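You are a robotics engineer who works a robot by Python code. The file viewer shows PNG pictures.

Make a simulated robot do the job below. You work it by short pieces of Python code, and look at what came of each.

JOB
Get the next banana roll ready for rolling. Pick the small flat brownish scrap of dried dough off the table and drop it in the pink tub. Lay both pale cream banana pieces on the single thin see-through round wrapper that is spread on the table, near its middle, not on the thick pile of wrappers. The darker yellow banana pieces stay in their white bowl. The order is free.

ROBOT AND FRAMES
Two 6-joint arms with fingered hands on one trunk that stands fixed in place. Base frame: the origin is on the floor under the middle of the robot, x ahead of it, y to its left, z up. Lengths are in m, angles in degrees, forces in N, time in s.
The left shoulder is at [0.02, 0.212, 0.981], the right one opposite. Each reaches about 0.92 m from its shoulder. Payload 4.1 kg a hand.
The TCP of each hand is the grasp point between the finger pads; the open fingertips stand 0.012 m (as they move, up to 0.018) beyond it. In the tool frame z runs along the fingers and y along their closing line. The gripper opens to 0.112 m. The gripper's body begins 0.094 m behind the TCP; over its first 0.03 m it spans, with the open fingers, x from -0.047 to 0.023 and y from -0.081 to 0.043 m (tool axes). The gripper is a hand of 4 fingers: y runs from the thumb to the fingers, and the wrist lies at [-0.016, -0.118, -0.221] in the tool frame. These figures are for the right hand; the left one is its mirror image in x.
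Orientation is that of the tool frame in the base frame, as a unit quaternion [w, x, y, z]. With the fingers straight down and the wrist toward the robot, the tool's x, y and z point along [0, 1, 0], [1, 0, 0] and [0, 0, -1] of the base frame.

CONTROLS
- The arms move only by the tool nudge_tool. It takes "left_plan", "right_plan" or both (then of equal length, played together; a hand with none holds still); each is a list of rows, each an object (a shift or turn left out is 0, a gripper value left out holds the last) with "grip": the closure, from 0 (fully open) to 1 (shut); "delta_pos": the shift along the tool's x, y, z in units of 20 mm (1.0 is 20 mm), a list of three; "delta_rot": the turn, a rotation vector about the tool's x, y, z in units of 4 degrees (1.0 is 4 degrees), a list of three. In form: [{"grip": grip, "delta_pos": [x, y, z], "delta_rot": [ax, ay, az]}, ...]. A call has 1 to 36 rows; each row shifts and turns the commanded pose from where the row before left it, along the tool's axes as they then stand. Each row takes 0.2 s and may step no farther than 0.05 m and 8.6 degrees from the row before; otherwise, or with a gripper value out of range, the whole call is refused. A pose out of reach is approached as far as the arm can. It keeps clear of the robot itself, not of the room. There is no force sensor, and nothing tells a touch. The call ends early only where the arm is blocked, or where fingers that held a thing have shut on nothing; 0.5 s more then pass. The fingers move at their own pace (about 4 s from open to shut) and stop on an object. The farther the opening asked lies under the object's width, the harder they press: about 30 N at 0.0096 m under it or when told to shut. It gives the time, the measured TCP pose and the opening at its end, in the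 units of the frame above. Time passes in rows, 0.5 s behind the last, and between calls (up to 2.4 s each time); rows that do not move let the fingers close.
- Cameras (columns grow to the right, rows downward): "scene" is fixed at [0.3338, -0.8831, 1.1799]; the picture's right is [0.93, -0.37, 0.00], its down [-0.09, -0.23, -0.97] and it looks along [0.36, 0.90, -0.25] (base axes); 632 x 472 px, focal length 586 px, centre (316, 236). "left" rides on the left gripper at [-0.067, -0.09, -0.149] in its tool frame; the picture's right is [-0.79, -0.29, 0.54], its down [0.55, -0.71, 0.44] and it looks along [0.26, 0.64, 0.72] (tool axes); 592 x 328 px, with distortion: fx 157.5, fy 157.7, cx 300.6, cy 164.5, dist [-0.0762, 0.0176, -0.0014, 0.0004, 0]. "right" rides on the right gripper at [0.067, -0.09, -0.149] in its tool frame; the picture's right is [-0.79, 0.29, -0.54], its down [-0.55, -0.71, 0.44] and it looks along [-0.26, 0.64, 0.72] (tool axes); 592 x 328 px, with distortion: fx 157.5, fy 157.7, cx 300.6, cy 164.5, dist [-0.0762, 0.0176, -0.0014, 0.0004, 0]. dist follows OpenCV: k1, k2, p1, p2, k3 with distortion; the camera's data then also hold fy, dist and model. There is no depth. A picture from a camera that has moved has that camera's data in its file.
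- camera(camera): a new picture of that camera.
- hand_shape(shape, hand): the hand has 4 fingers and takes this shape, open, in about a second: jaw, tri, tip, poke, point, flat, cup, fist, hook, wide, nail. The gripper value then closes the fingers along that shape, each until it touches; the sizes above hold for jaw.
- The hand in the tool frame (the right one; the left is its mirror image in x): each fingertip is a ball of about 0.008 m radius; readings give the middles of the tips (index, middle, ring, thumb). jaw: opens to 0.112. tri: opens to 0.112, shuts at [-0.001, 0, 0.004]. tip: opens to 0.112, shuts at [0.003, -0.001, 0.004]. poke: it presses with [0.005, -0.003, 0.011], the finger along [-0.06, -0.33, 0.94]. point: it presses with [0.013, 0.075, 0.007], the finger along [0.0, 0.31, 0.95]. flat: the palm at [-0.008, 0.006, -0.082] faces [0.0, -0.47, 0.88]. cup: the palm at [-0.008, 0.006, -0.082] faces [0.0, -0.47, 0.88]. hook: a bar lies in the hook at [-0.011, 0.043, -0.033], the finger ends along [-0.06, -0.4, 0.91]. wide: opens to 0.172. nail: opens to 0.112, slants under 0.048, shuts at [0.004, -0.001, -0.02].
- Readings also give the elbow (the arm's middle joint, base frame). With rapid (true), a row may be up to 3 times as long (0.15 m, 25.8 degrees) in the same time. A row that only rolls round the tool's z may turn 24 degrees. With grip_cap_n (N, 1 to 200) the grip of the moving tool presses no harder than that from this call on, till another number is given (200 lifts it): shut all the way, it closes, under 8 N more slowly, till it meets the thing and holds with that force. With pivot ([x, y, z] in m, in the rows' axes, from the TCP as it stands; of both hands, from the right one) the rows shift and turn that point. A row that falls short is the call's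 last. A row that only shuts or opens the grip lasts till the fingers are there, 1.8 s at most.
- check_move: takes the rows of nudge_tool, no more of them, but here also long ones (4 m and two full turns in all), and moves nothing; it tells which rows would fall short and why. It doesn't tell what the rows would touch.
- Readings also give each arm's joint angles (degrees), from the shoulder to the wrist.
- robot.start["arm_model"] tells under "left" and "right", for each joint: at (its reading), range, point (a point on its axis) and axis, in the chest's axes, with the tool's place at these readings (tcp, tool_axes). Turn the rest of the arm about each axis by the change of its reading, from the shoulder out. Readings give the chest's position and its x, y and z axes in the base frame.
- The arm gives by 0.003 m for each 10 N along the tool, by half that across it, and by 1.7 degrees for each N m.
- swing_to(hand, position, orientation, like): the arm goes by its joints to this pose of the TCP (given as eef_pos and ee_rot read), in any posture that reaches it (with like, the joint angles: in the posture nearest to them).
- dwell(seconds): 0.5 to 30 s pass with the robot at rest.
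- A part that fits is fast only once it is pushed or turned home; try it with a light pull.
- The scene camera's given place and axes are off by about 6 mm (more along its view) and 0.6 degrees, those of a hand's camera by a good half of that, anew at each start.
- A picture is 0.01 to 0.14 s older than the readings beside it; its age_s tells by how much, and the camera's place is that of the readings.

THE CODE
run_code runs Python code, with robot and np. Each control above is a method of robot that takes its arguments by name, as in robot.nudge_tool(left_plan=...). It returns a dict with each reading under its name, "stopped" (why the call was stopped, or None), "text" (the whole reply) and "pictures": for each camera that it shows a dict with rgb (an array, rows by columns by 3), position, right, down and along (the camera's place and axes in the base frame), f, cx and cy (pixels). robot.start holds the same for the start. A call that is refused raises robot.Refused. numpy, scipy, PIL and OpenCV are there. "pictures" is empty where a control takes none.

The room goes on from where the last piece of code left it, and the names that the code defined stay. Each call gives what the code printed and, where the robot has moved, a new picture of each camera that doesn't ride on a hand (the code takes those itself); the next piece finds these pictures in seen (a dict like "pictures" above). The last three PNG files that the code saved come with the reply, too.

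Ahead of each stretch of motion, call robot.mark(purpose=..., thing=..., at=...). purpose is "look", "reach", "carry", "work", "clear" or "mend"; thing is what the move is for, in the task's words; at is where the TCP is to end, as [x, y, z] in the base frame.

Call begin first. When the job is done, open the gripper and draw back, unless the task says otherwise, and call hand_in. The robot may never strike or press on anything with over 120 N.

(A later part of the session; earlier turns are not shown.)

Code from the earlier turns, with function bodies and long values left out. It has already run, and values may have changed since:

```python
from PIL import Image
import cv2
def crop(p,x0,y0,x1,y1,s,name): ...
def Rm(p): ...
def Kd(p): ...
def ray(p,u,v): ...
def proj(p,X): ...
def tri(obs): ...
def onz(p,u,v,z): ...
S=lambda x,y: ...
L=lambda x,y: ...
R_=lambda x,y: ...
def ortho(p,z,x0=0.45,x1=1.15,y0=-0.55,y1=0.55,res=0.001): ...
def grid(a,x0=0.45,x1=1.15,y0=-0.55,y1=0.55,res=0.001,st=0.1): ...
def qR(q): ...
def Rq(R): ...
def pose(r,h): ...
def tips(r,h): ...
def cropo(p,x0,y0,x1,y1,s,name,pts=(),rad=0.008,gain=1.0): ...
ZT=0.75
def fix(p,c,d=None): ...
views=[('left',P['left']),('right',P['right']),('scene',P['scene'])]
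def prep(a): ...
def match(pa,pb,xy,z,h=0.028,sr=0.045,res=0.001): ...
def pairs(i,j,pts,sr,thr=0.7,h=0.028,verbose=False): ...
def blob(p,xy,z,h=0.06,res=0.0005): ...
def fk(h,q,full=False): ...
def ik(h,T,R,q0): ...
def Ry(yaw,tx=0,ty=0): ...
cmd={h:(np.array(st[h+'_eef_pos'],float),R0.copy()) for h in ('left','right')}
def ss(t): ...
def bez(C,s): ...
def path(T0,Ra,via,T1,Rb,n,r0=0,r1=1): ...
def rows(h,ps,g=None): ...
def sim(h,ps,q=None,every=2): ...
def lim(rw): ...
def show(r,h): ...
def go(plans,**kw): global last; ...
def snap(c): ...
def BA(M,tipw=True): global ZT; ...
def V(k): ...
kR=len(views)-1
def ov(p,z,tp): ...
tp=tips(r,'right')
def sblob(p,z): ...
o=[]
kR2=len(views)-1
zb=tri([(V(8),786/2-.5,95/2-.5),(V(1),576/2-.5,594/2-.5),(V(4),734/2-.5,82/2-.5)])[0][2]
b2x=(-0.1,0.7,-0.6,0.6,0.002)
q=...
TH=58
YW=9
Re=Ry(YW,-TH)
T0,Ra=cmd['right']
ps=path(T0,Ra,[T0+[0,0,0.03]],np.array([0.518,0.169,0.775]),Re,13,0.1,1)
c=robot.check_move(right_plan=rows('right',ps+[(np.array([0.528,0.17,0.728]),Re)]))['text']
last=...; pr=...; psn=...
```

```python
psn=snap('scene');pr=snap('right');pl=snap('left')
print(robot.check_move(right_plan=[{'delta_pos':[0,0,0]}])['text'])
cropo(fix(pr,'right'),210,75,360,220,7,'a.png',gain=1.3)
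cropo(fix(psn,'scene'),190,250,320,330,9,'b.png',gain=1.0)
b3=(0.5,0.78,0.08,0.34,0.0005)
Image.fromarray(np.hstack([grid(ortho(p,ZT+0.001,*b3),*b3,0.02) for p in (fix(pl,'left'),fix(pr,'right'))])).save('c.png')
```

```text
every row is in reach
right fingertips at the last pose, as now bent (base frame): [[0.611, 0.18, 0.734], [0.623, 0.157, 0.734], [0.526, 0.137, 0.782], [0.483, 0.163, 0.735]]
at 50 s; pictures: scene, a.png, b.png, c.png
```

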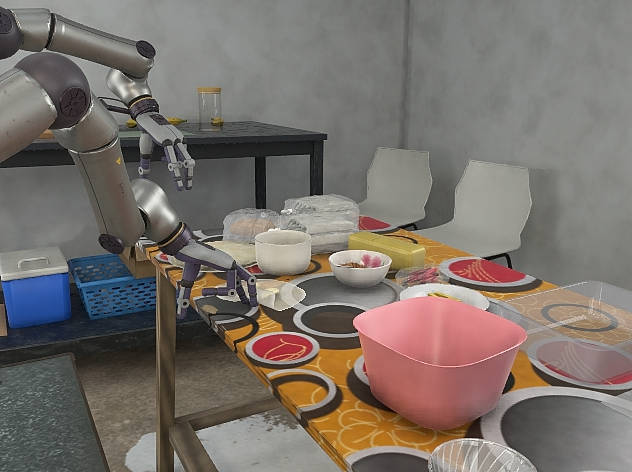

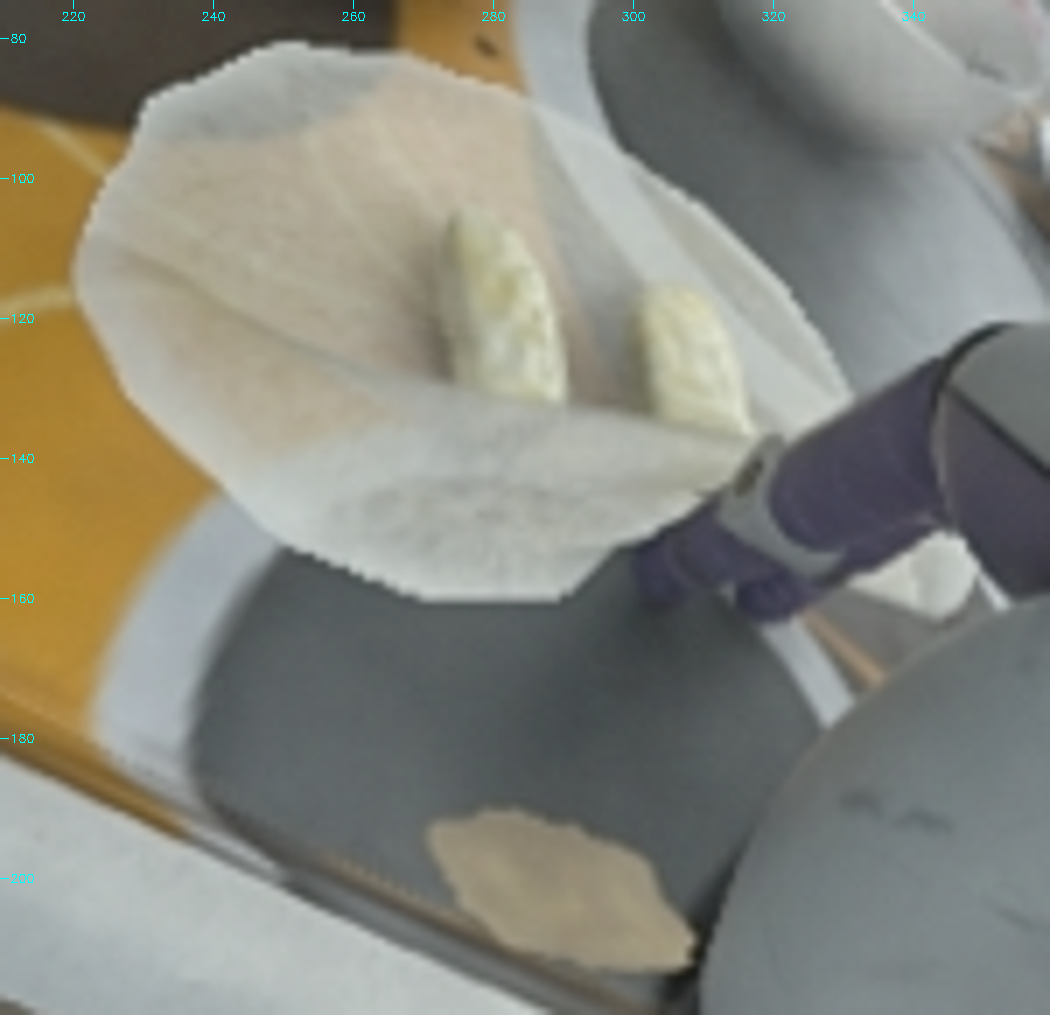

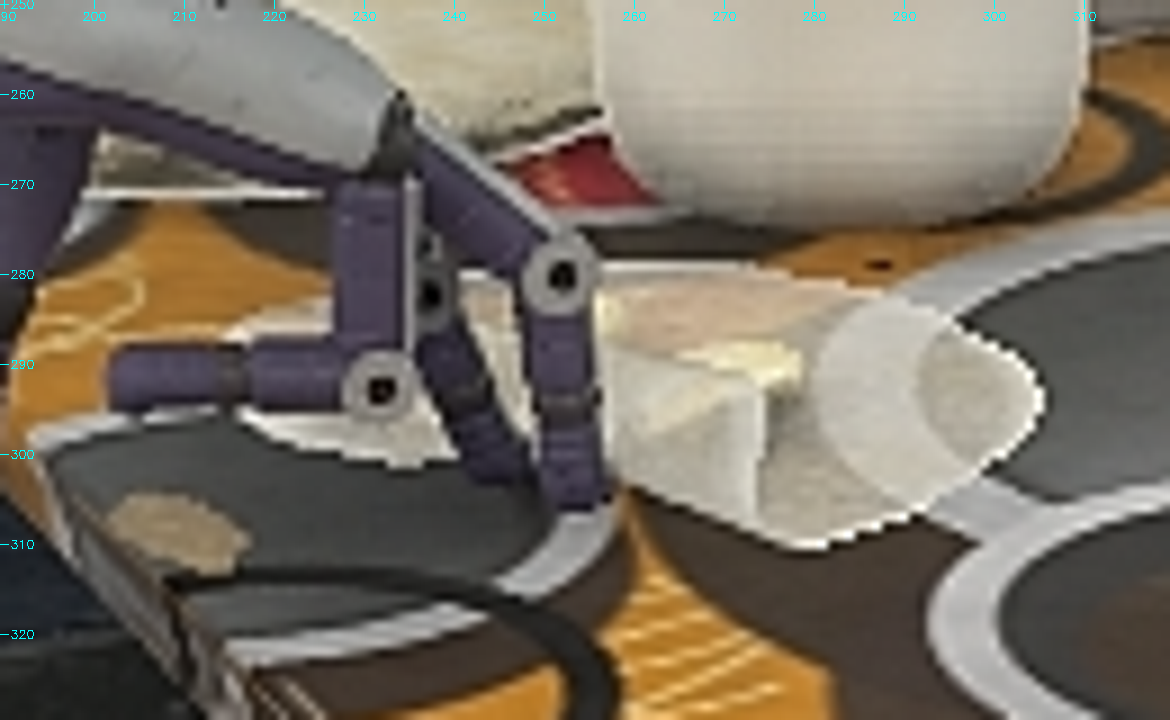

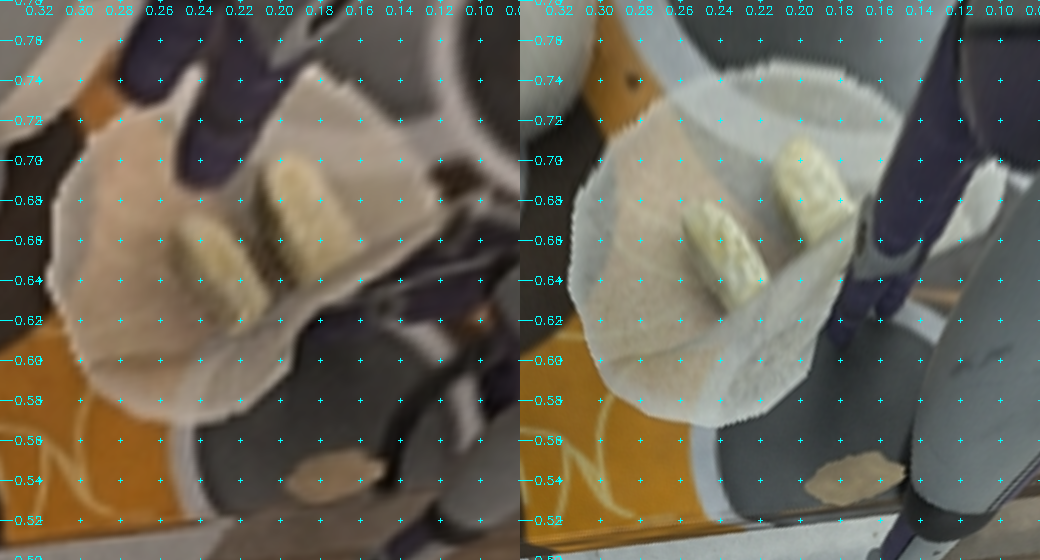

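```python
def go(plans,**kw):
    global last
    r=robot.nudge_tool(**{h+'_plan':rows(h,*v) for h,v in plans.items()},**kw)
    for h,v in plans.items(): cmd[h]=v[0][-1]
    last=r
    for h in plans: show(r,h)
    if r['stopped']:
        for h in plans: cmd[h]=pose(r,h)
        raise RuntimeError(r['stopped'])
    return r
cmd['right']=(np.array([0.5468,0.1652,0.7373]),qR([-0.001,0.694,0.72,0.001]))
robot.mark(purpose='mend',thing='thin round wrapper',at=[0.547,0.165,0.751])
T0,Ra=cmd['right'];T1=T0+[0,0,0.0132]
ps=[(T0+[0,0,0.008],Ra),(T1,Ra)]+[(T1+np.array([0,-0.0003,0])*k,Ra) for k in range(1,15)]
g=[0,0]+list(np.arange(1,15)*0.05)
r=go({'right':(ps,g)},grip_cap_n=12)
def look_wrap():
    global psn,pr,pl
    psn=snap('scene');pr=snap('right');pl=snap('left')
    cropo(fix(pr,'right'),210,75,360,230,7,'a.png',gain=1.3)
    cropo(fix(psn,'scene'),190,250,320,330,9,'b.png',gain=1.0)
    Image.fromarray(np.hstack([grid(ortho(p,ZT+0.001,*b3),*b3,0.02) for p in (fix(pl,'left'),fix(pr,'right'))])).save('c.png')
look_wrap()
```

```text
stopped None t 56.4 right [0.5485 0.1608 0.7523] err mm [ 1.7 -0.2  1.8] rot err [-0.32 -0.01 -0.  ] w 0.0313 q [-37.3, 66.3, 0.0, 98.2, -101.7, 35.2, 125.2]
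tips tool [[0.0076, 0.0217, 0.0046], [-0.0108, 0.0219, 0.0032], [-0.0274, -0.0206, -0.0464], [0.0004, -0.0251, 0.0031]]
tips base [[0.5699, 0.1692, 0.7478], [0.5708, 0.1508, 0.7492], [0.5287, 0.1325, 0.7985], [0.5234, 0.1603, 0.7491]]
at 56 s; pictures: scene, a.png, b.png, c.png
```

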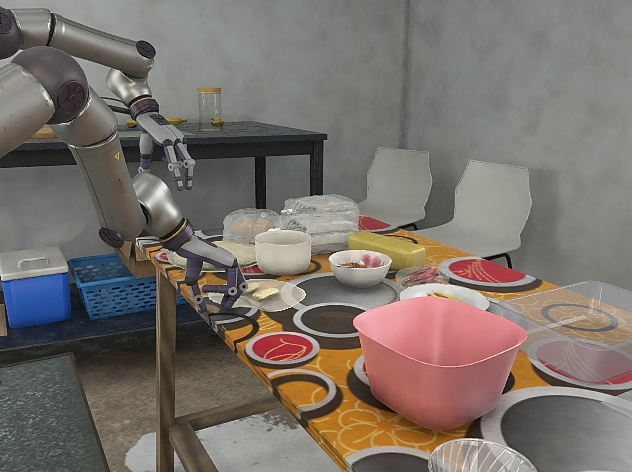

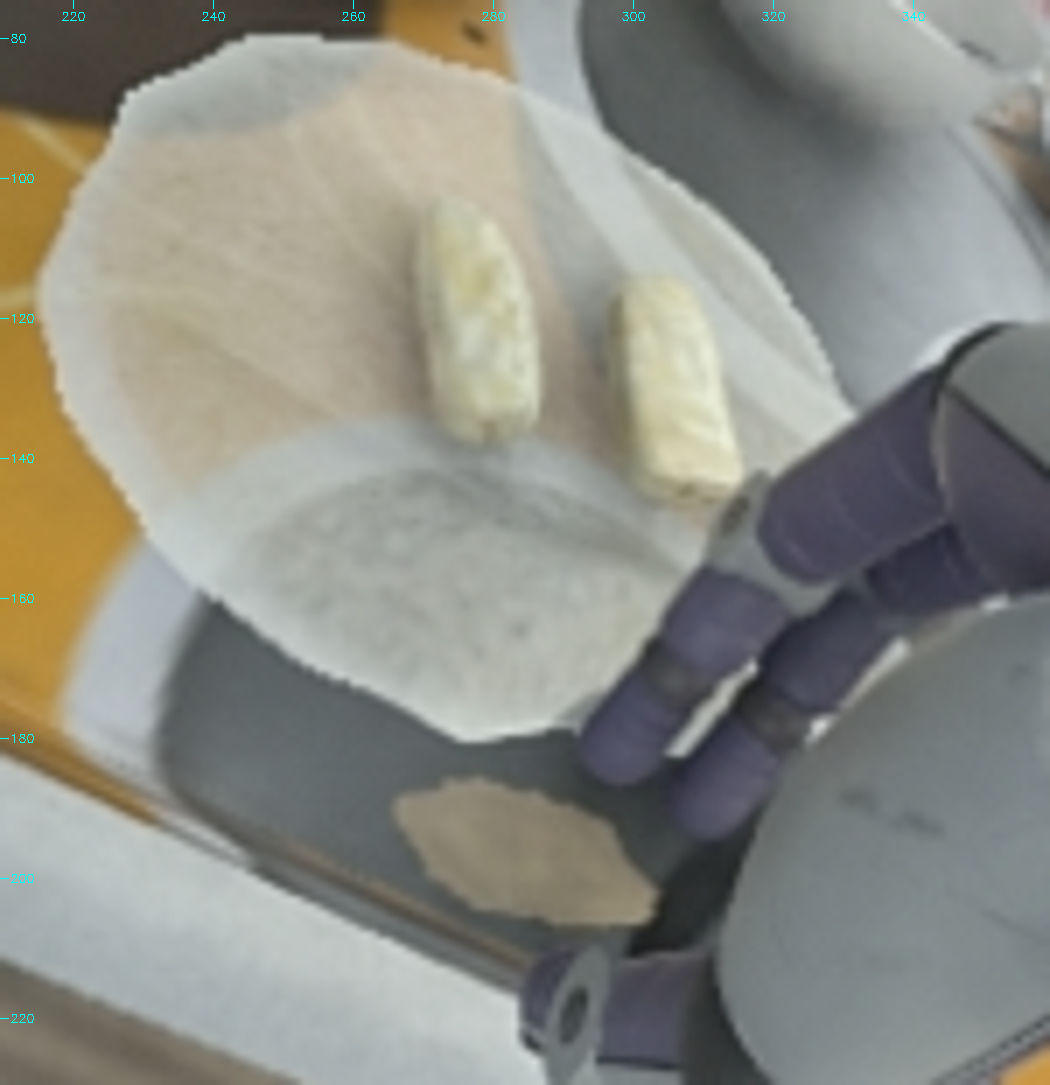

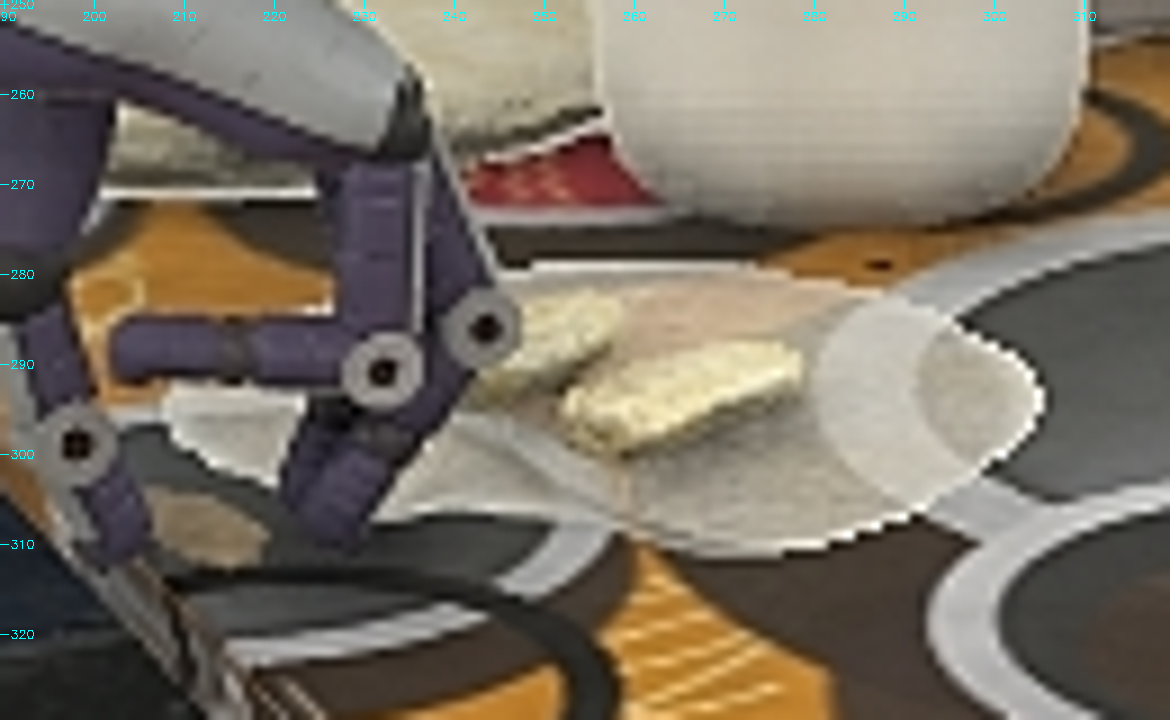

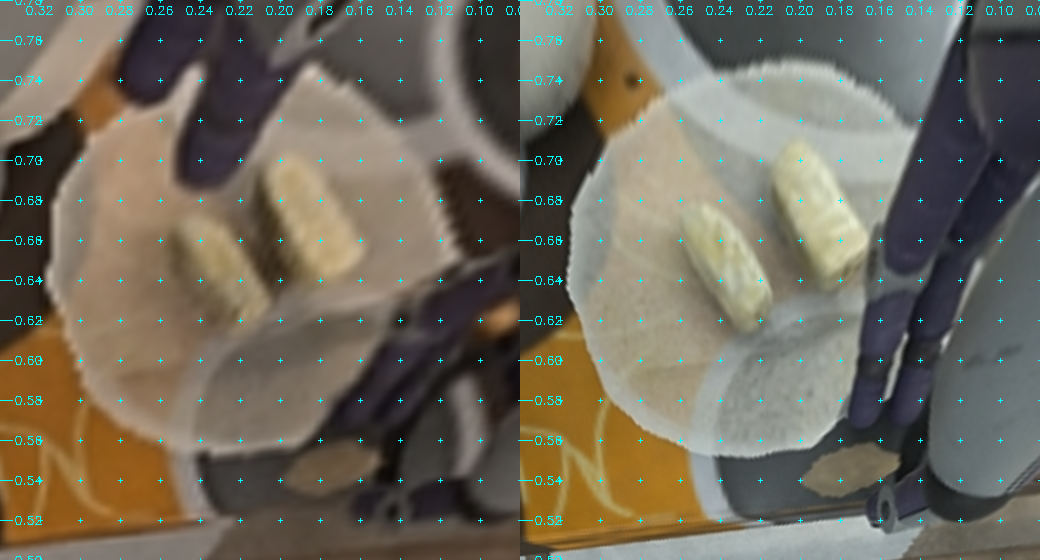

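```python
tp=tips(last,'right')
bx=(0.50,0.59,0.125,0.225,0.0002)
Image.fromarray(np.vstack([np.hstack([ov(p,ZT+0.0004,tp[[0,1,3]]) for p in pp]) for pp in ((fix(pr,'right'),fix(psn,'scene')),(fix(pl,'left'),V(kR2)))])).save('a.png')
cropo(fix(pr,'right'),255,165,335,235,14,'b.png',tp[[0,1,3]],gain=1.6)
cropo(fix(psn,'scene'),190,285,240,325,20,'c.png',tp[[0,1,3]],gain=1.5)
```

```text
at 56 s; pictures: a.png, b.png, c.png
```

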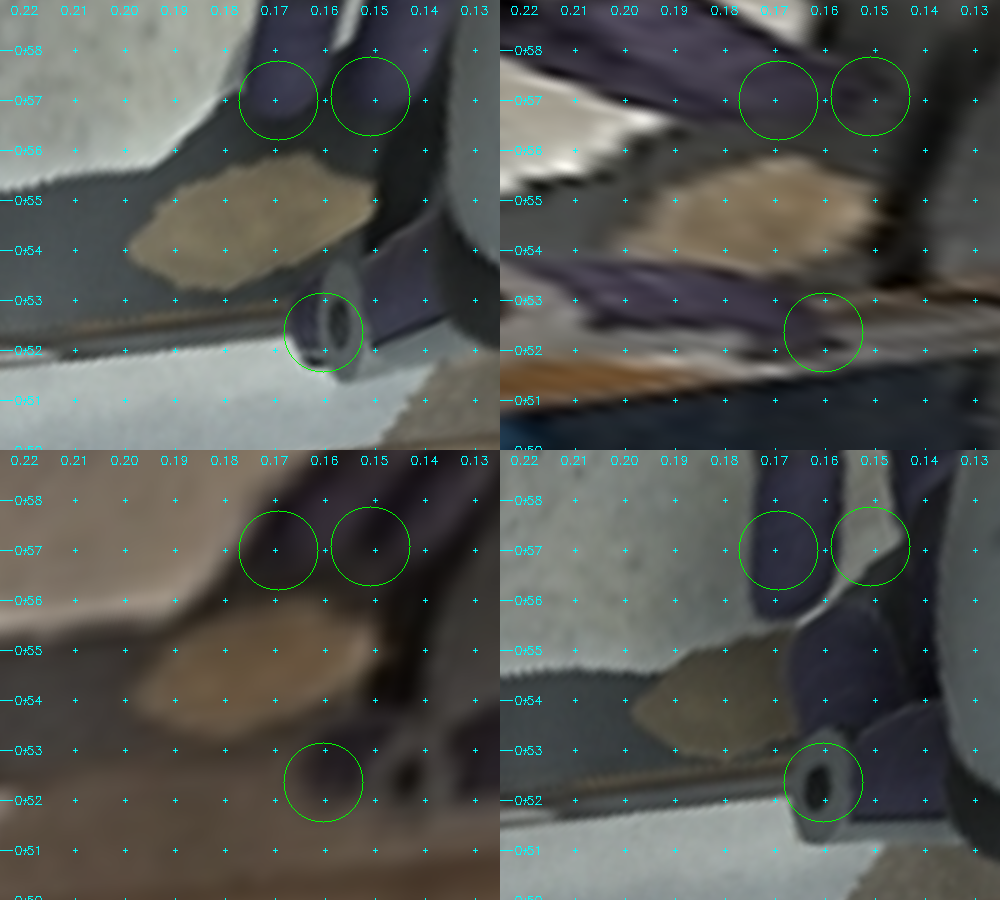

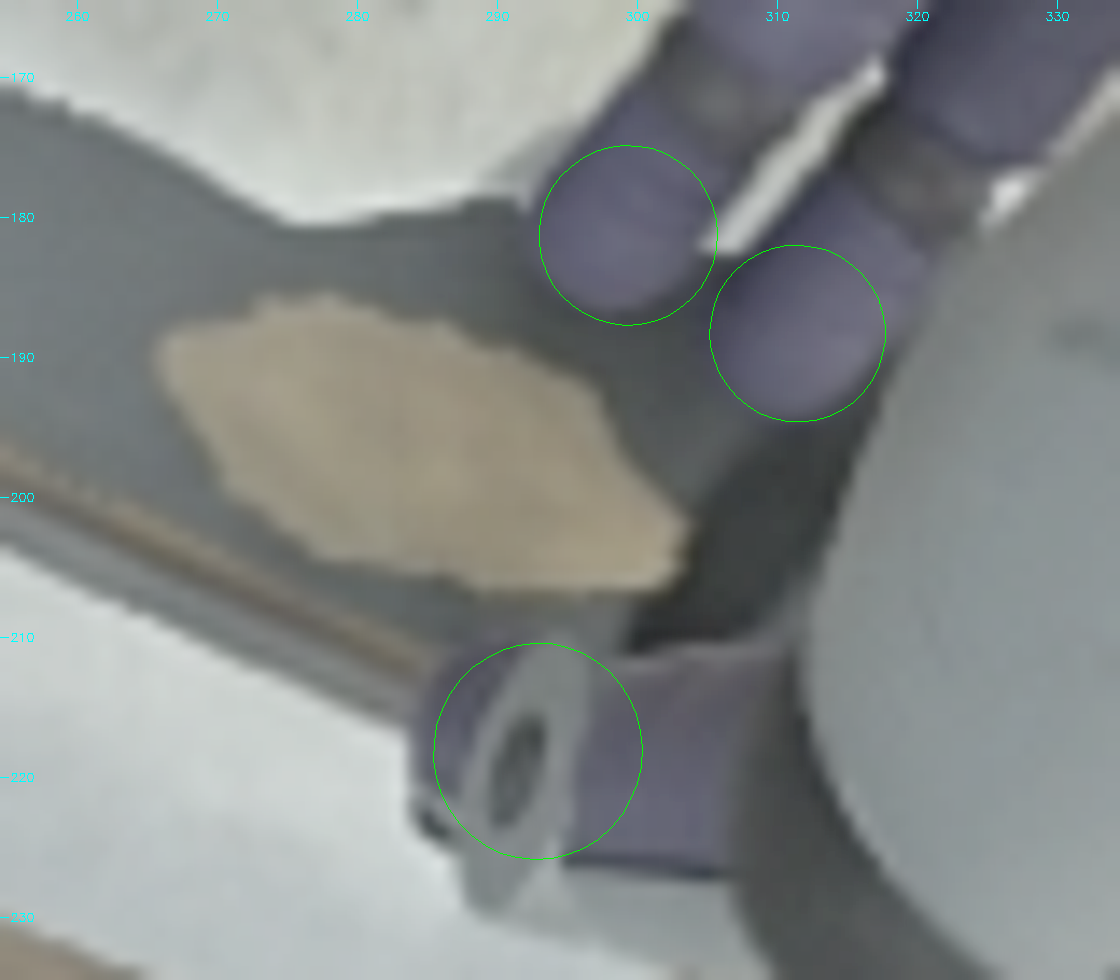

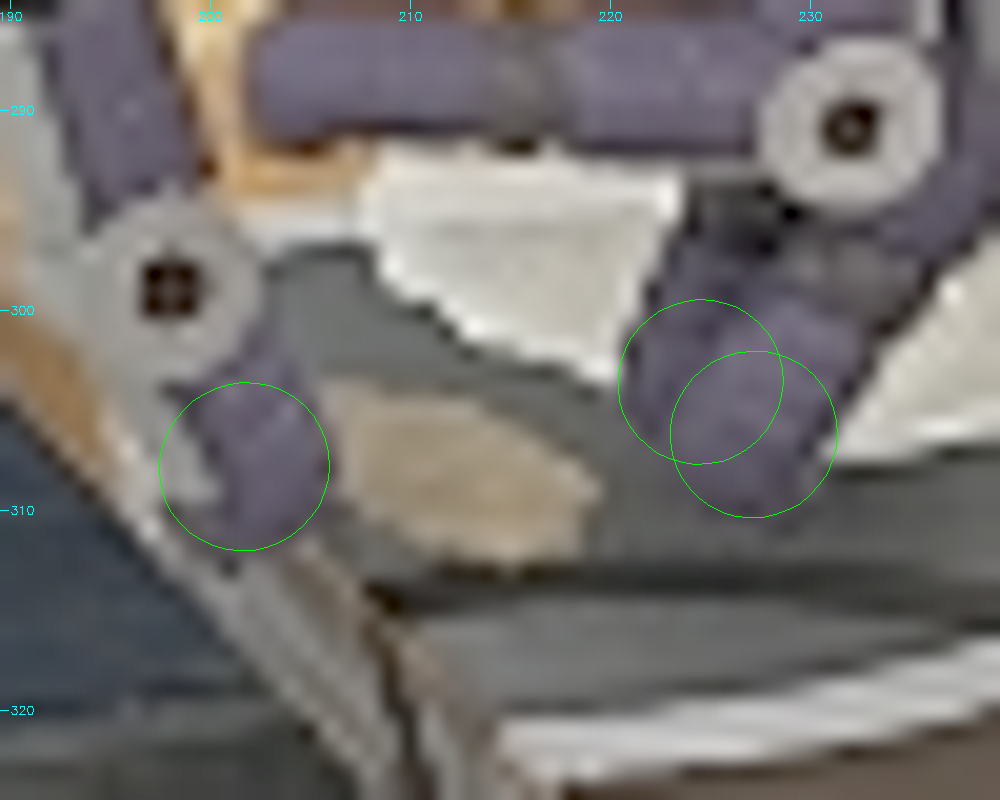

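```python
robot.mark(purpose='reach',thing='scrap of dried dough',at=[0.531,0.174,0.728])
def ftool(w): return np.array([-0.0013,(w+0.0157)/2-0.0006,0.004])
def gw(w): return 1-w/0.1117
T0,Ra=cmd['right'];w0=0.0335;w1=0.039
F0=T0+Ra@ftool(w0);F1=np.array([0.5475,0.175,0.7555])
pf=path(F0,Ra,[F0+[0,0,0.018],F1+[0,0,0.012]],F1,Re,13,0.1,1)
ws=[w0]*4+[w1]*9
ps=[(f-R@ftool(w0+(w1-w0)*ss((k-2)/5)),R) for k,(f,R) in enumerate(pf)]
lim(rows('right',ps))
c=robot.check_move(right_plan=rows('right',ps))['text'];print(c)
assert c.startswith('every row')
r=go({'right':(ps,[gw(w) for w in ws])},grip_cap_n=10)
def look_scrap():
    global psn,pr,pl,tp
    psn=snap('scene');pr=snap('right');pl=snap('left');tp=tips(last,'right')
    Image.fromarray(np.hstack([ov(p,ZT+0.0004,tp[[0,1,3]]) for p in (fix(pl,'left'),fix(psn,'scene'))])).save('a.png')
    cropo(fix(pr,'right'),240,140,360,250,9,'b.png',gain=1.5)
    cropo(fix(psn,'scene'),165,265,285,345,10,'c.png',gain=1.2)
look_scrap()
```

```text
max step 0.0044838263502715225 7.437099158842993
every row is in reach
right fingertips at the last pose, as now bent (base frame): [[0.544, 0.184, 0.751], [0.546, 0.165, 0.752], [0.485, 0.139, 0.741], [0.52, 0.172, 0.712]]
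stopped None t 59.4 right [0.5311 0.172  0.7332] err mm [ 1.2 -1.5 -1.7] rot err [ 0.04  0.32 -0.37] w 0.0388 q [-31.3, 90.9, 0.0, 106.2, -158.1, 107.3, 166.3]
tips tool [[0.0077, 0.0273, 0.0053], [-0.0114, 0.0268, 0.0044], [-0.0274, -0.0206, -0.0464], [-0.0001, -0.0277, 0.0023]]
tips base [[0.5485, 0.1828, 0.7535], [0.5507, 0.1638, 0.7536], [0.486, 0.1367, 0.7404], [0.5186, 0.1697, 0.7085]]
at 59 s; pictures: scene, a.png, b.png, c.png
```

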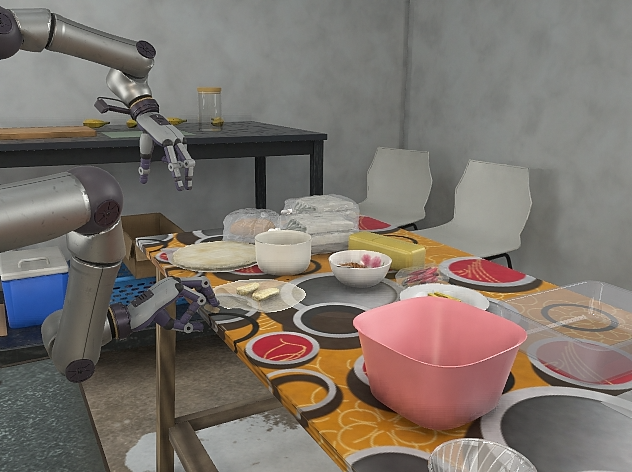

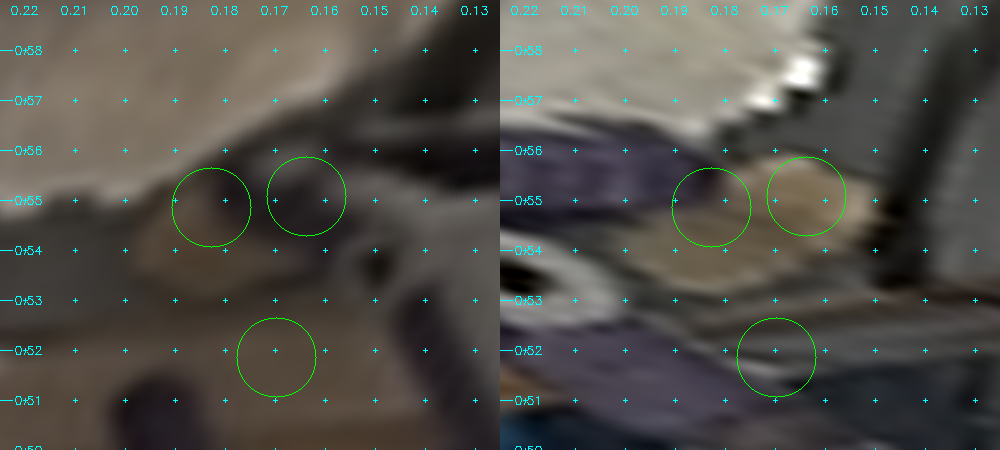

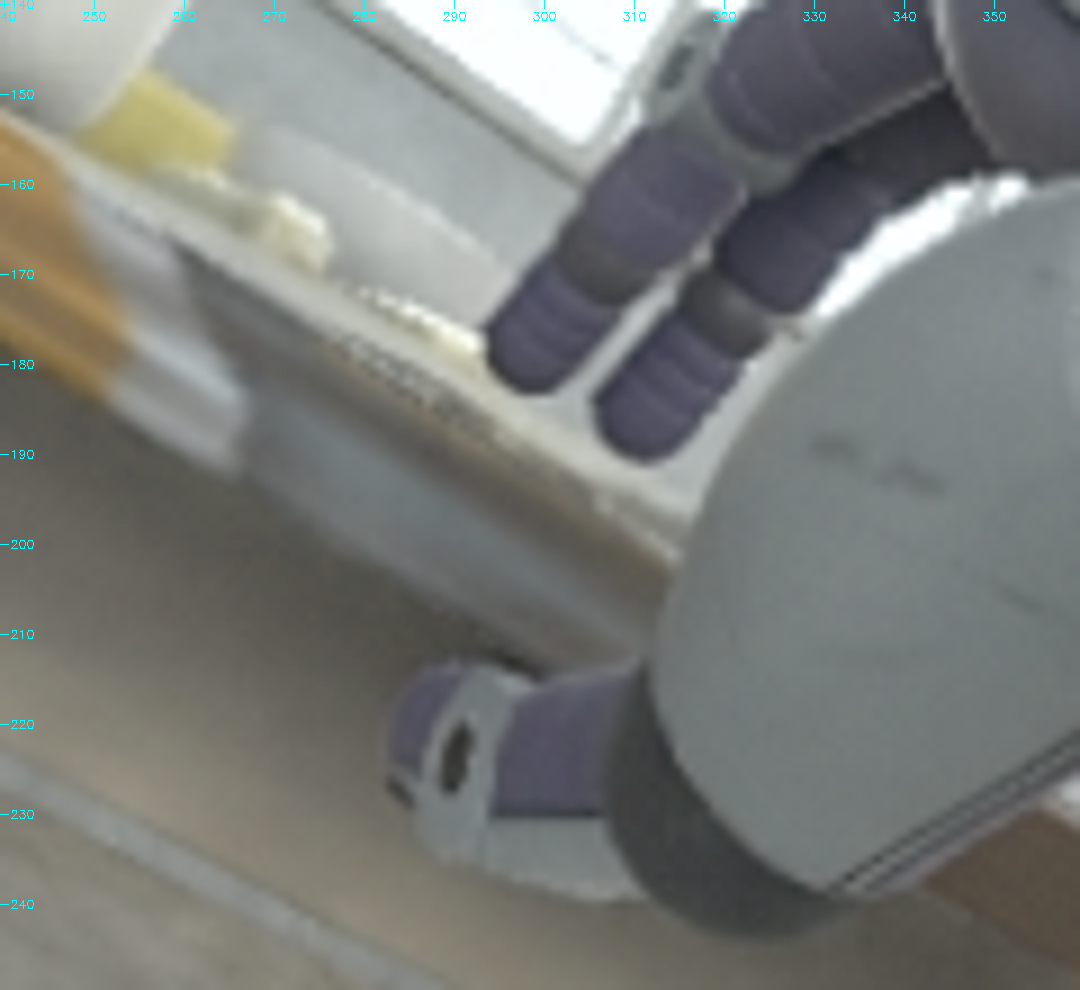

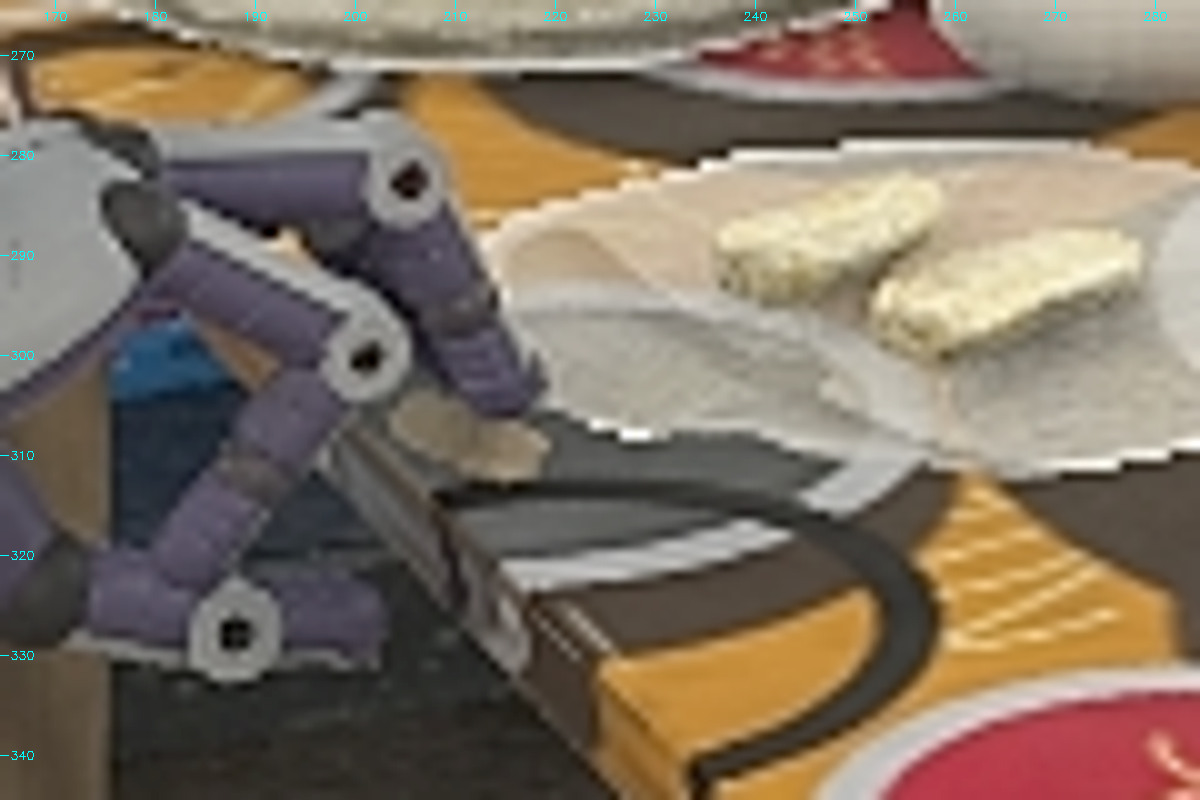

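```python
robot.mark(purpose='work',thing='scrap of dried dough',at=[0.524,0.172,0.742])
nE=np.array([np.cos(np.radians(7)),np.sin(np.radians(7)),0])
Fc=cmd['right'][0]+Re@ftool(0.039)
Fd=Fc+[-0.001,0.0005,-0.0065]
seq=[((Fc+Fd)/2+[0,0,-0.0008],0.039),(Fd,0.039)]+[(Fd-nE*0.007*k/4,0.039-0.0035*k) for k in range(1,5)]
ps=[(f-Re@ftool(w),Re) for f,w in seq]
r=go({'right':(ps,[gw(w) for f,w in seq])},grip_cap_n=12)
look_scrap()
```

```text
stopped None t 61.0 right [0.5248 0.1745 0.735 ] err mm [-0.9  0.7  0.6] rot err [ 0.04  0.32 -0.37] w 0.0265 q [-32.0, 90.8, 0.0, 106.8, -157.3, 107.7, 166.8]
tips tool [[0.0081, 0.0204, 0.0038], [-0.0114, 0.0211, 0.0044], [-0.0275, -0.0224, -0.0493], [-0.0003, -0.0191, 0.0019]]
tips base [[0.5373, 0.1848, 0.7503], [0.5414, 0.1657, 0.7506], [0.4764, 0.1386, 0.7422], [0.5164, 0.1728, 0.7178]]
at 61 s; pictures: scene, a.png, b.png, c.png
```

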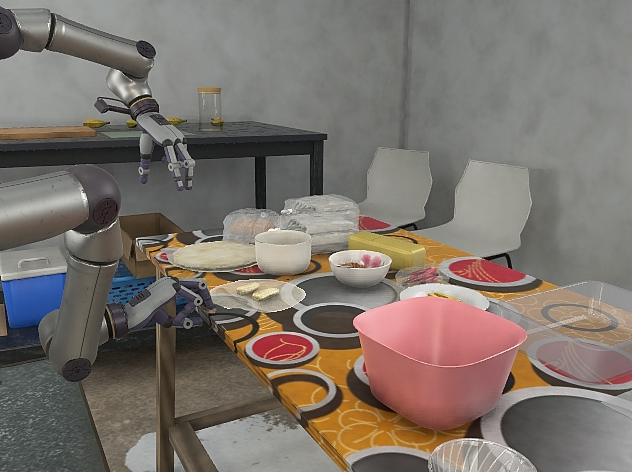

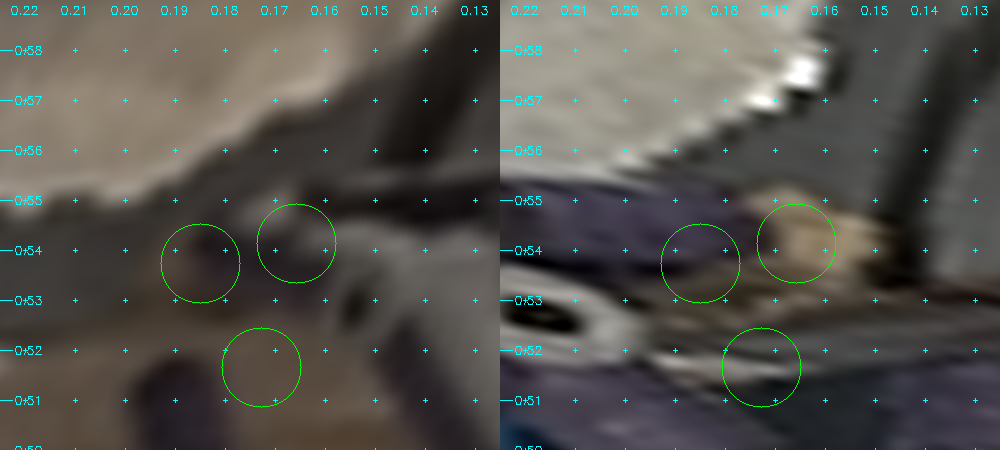

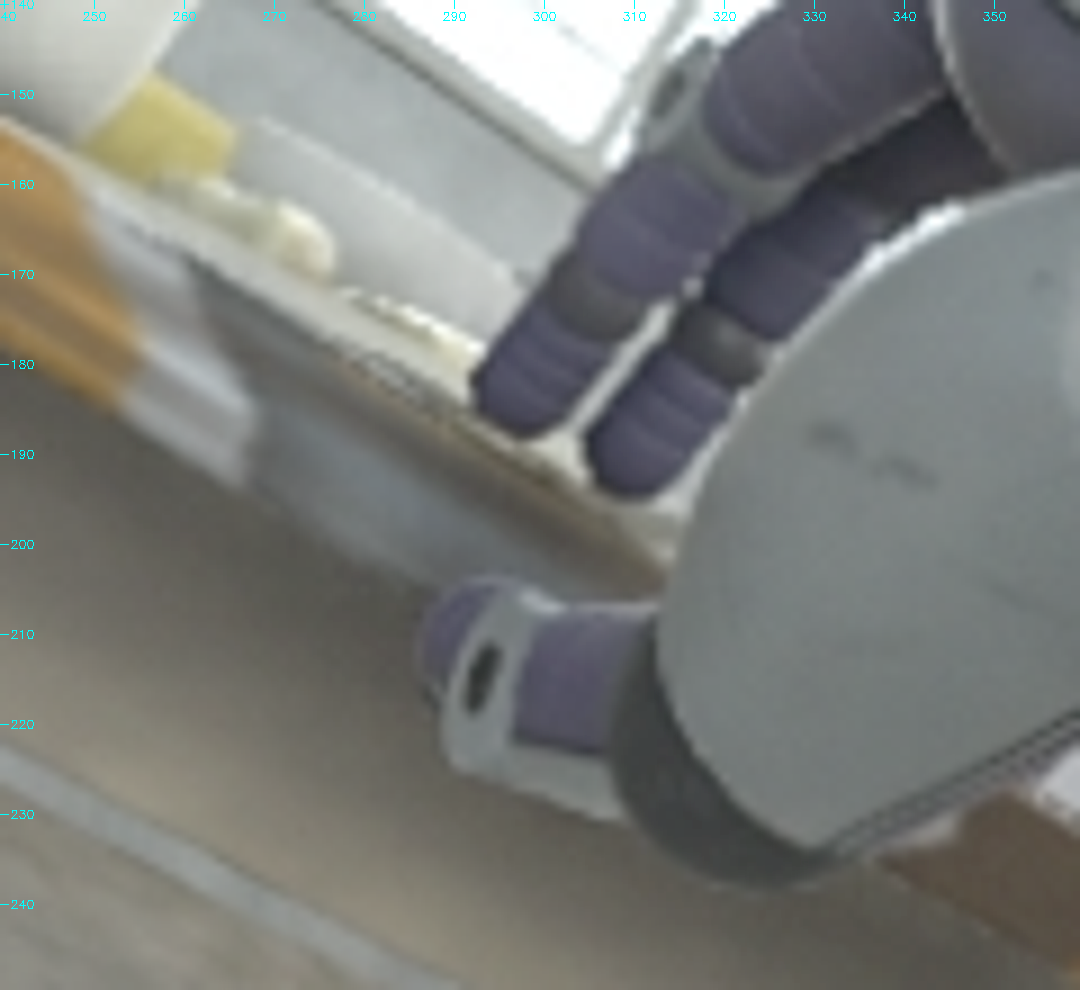

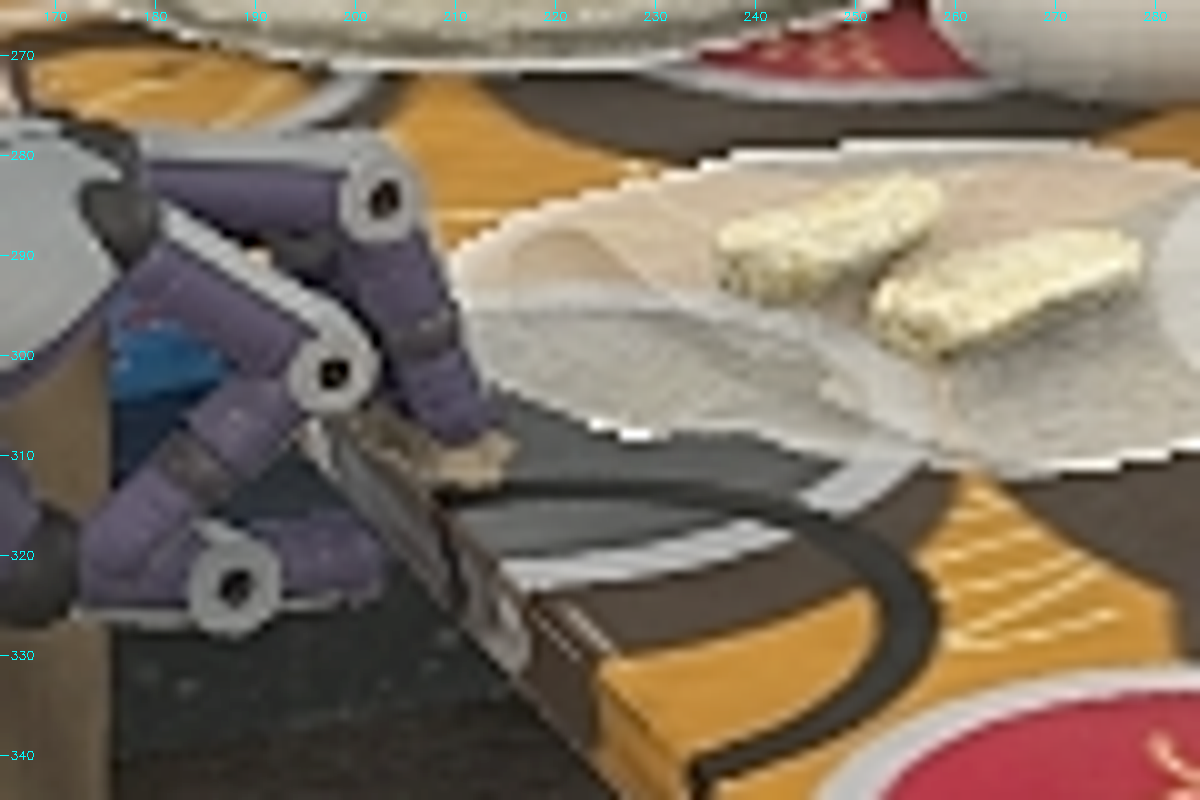

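```python
Fc=cmd['right'][0]+Re@ftool(0.025)
seq=[(Fc-nE*0.0052*k/3+[0,0,0.0003*k/3],0.025-0.004*k) for k in range(1,4)]
ps=[(f-Re@ftool(w),Re) for f,w in seq]
r=go({'right':(ps,[gw(w) for f,w in seq])})
look_scrap()
cropo(fix(psn,'scene'),180,290,230,335,20,'c.png',gain=1.4)
```

```text
stopped None t 62.2 right [0.5241 0.1746 0.74  ] err mm [0.5 1.  0.2] rot err [ 0.04  0.32 -0.37] w 0.0141 q [-32.4, 90.0, 0.0, 107.9, -156.9, 107.9, 167.0]
tips tool [[0.0072, 0.0154, 0.0048], [-0.0109, 0.0147, 0.0046], [-0.0274, -0.0214, -0.0469], [0.0002, -0.0139, 0.0027]]
tips base [[0.535, 0.1837, 0.7505], [0.5374, 0.1658, 0.75], [0.4782, 0.1392, 0.7468], [0.5191, 0.1739, 0.7268]]
at 62 s; pictures: scene, a.png, b.png, c.png
```

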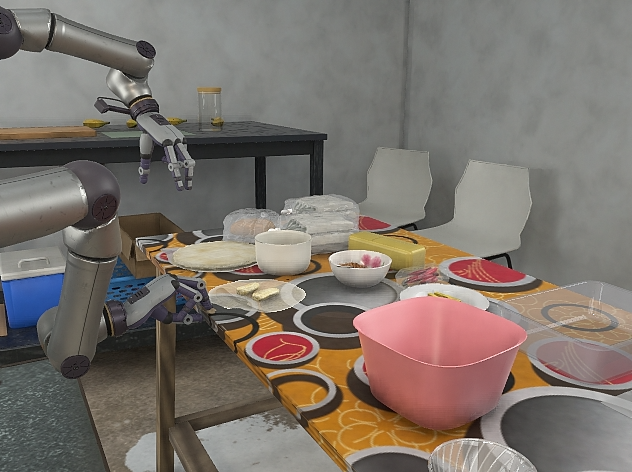

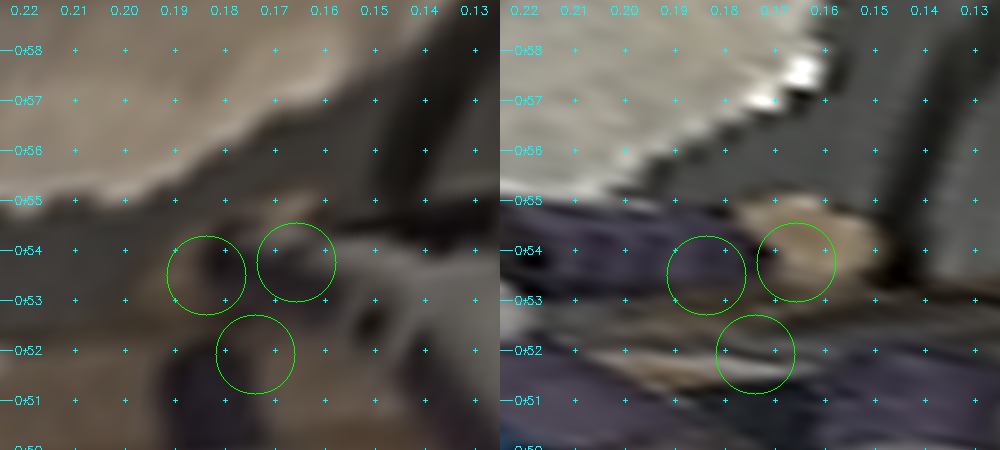

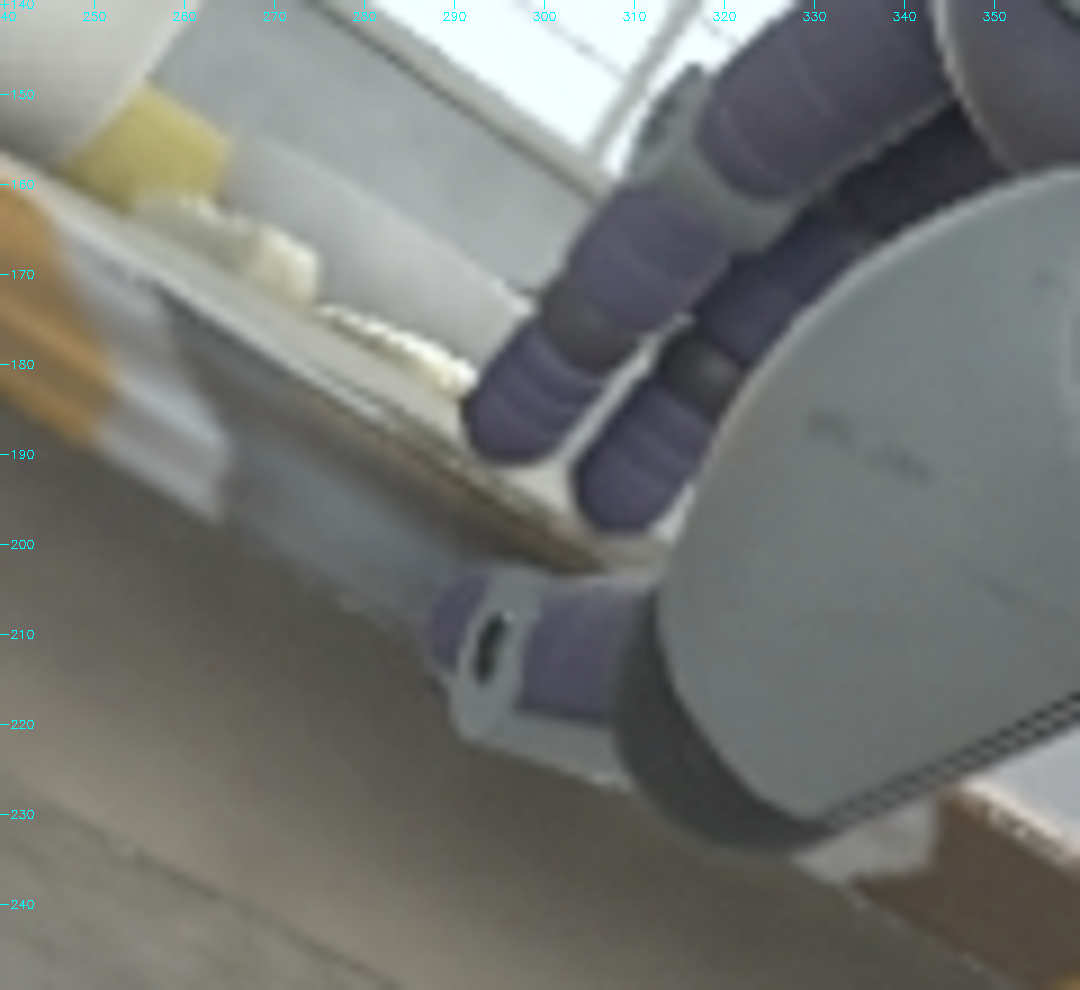

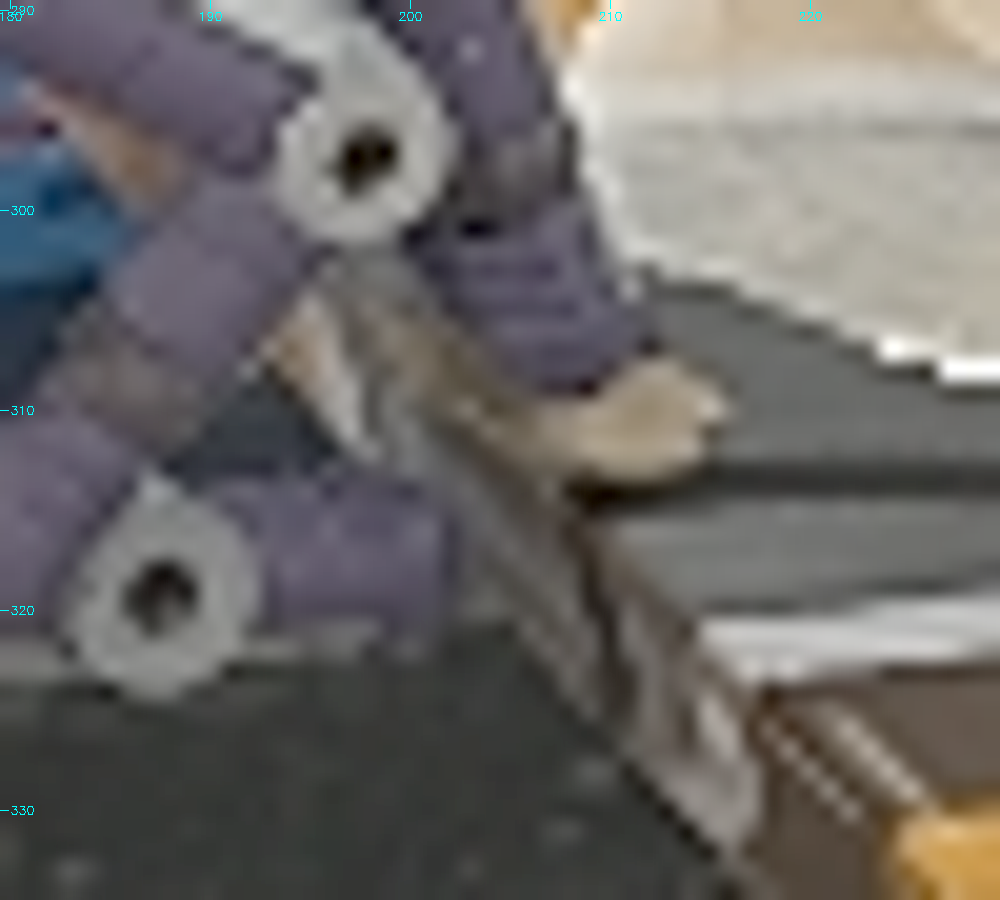

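```python
Fc=cmd['right'][0]+Re@ftool(0.013)
Fa=Fc+nE*0.0055
Fb=Fa+[0,0,-0.0045]
seq=[(Fc+[0,0,0.002],0.019),(Fc+nE*0.002+[0,0,0.002],0.025),(Fa+[0,0,0.001],0.025),(Fa+[0,0,-0.002],0.025),(Fb,0.025),(Fb-nE*0.002,0.025),(Fb-nE*0.004,0.021),(Fb-nE*0.005,0.017)]
ps=[(f-Re@ftool(w),Re) for f,w in seq]
r=go({'right':(ps,[gw(w) for f,w in seq])},grip_cap_n=20)
look_scrap()
cropo(fix(psn,'scene'),180,290,230,335,20,'c.png',gain=1.4)
```

```text
stopped None t 64.3 right [0.5244 0.1743 0.7347] err mm [1.3 0.8 1.1] rot err [-0.25  0.16 -0.29] w 0.0217 q [-32.1, 91.1, 0.0, 107.0, -157.2, 108.5, 167.0]
tips tool [[0.0083, 0.0172, 0.0044], [-0.0106, 0.0196, 0.0043], [-0.0273, -0.0232, -0.05], [0.0012, -0.0131, 0.0019]]
tips base [[0.5357, 0.1846, 0.747], [0.5399, 0.1661, 0.7491], [0.4748, 0.1385, 0.7414], [0.519, 0.1746, 0.7226]]
at 64 s; pictures: scene, a.png, b.png, c.png
```

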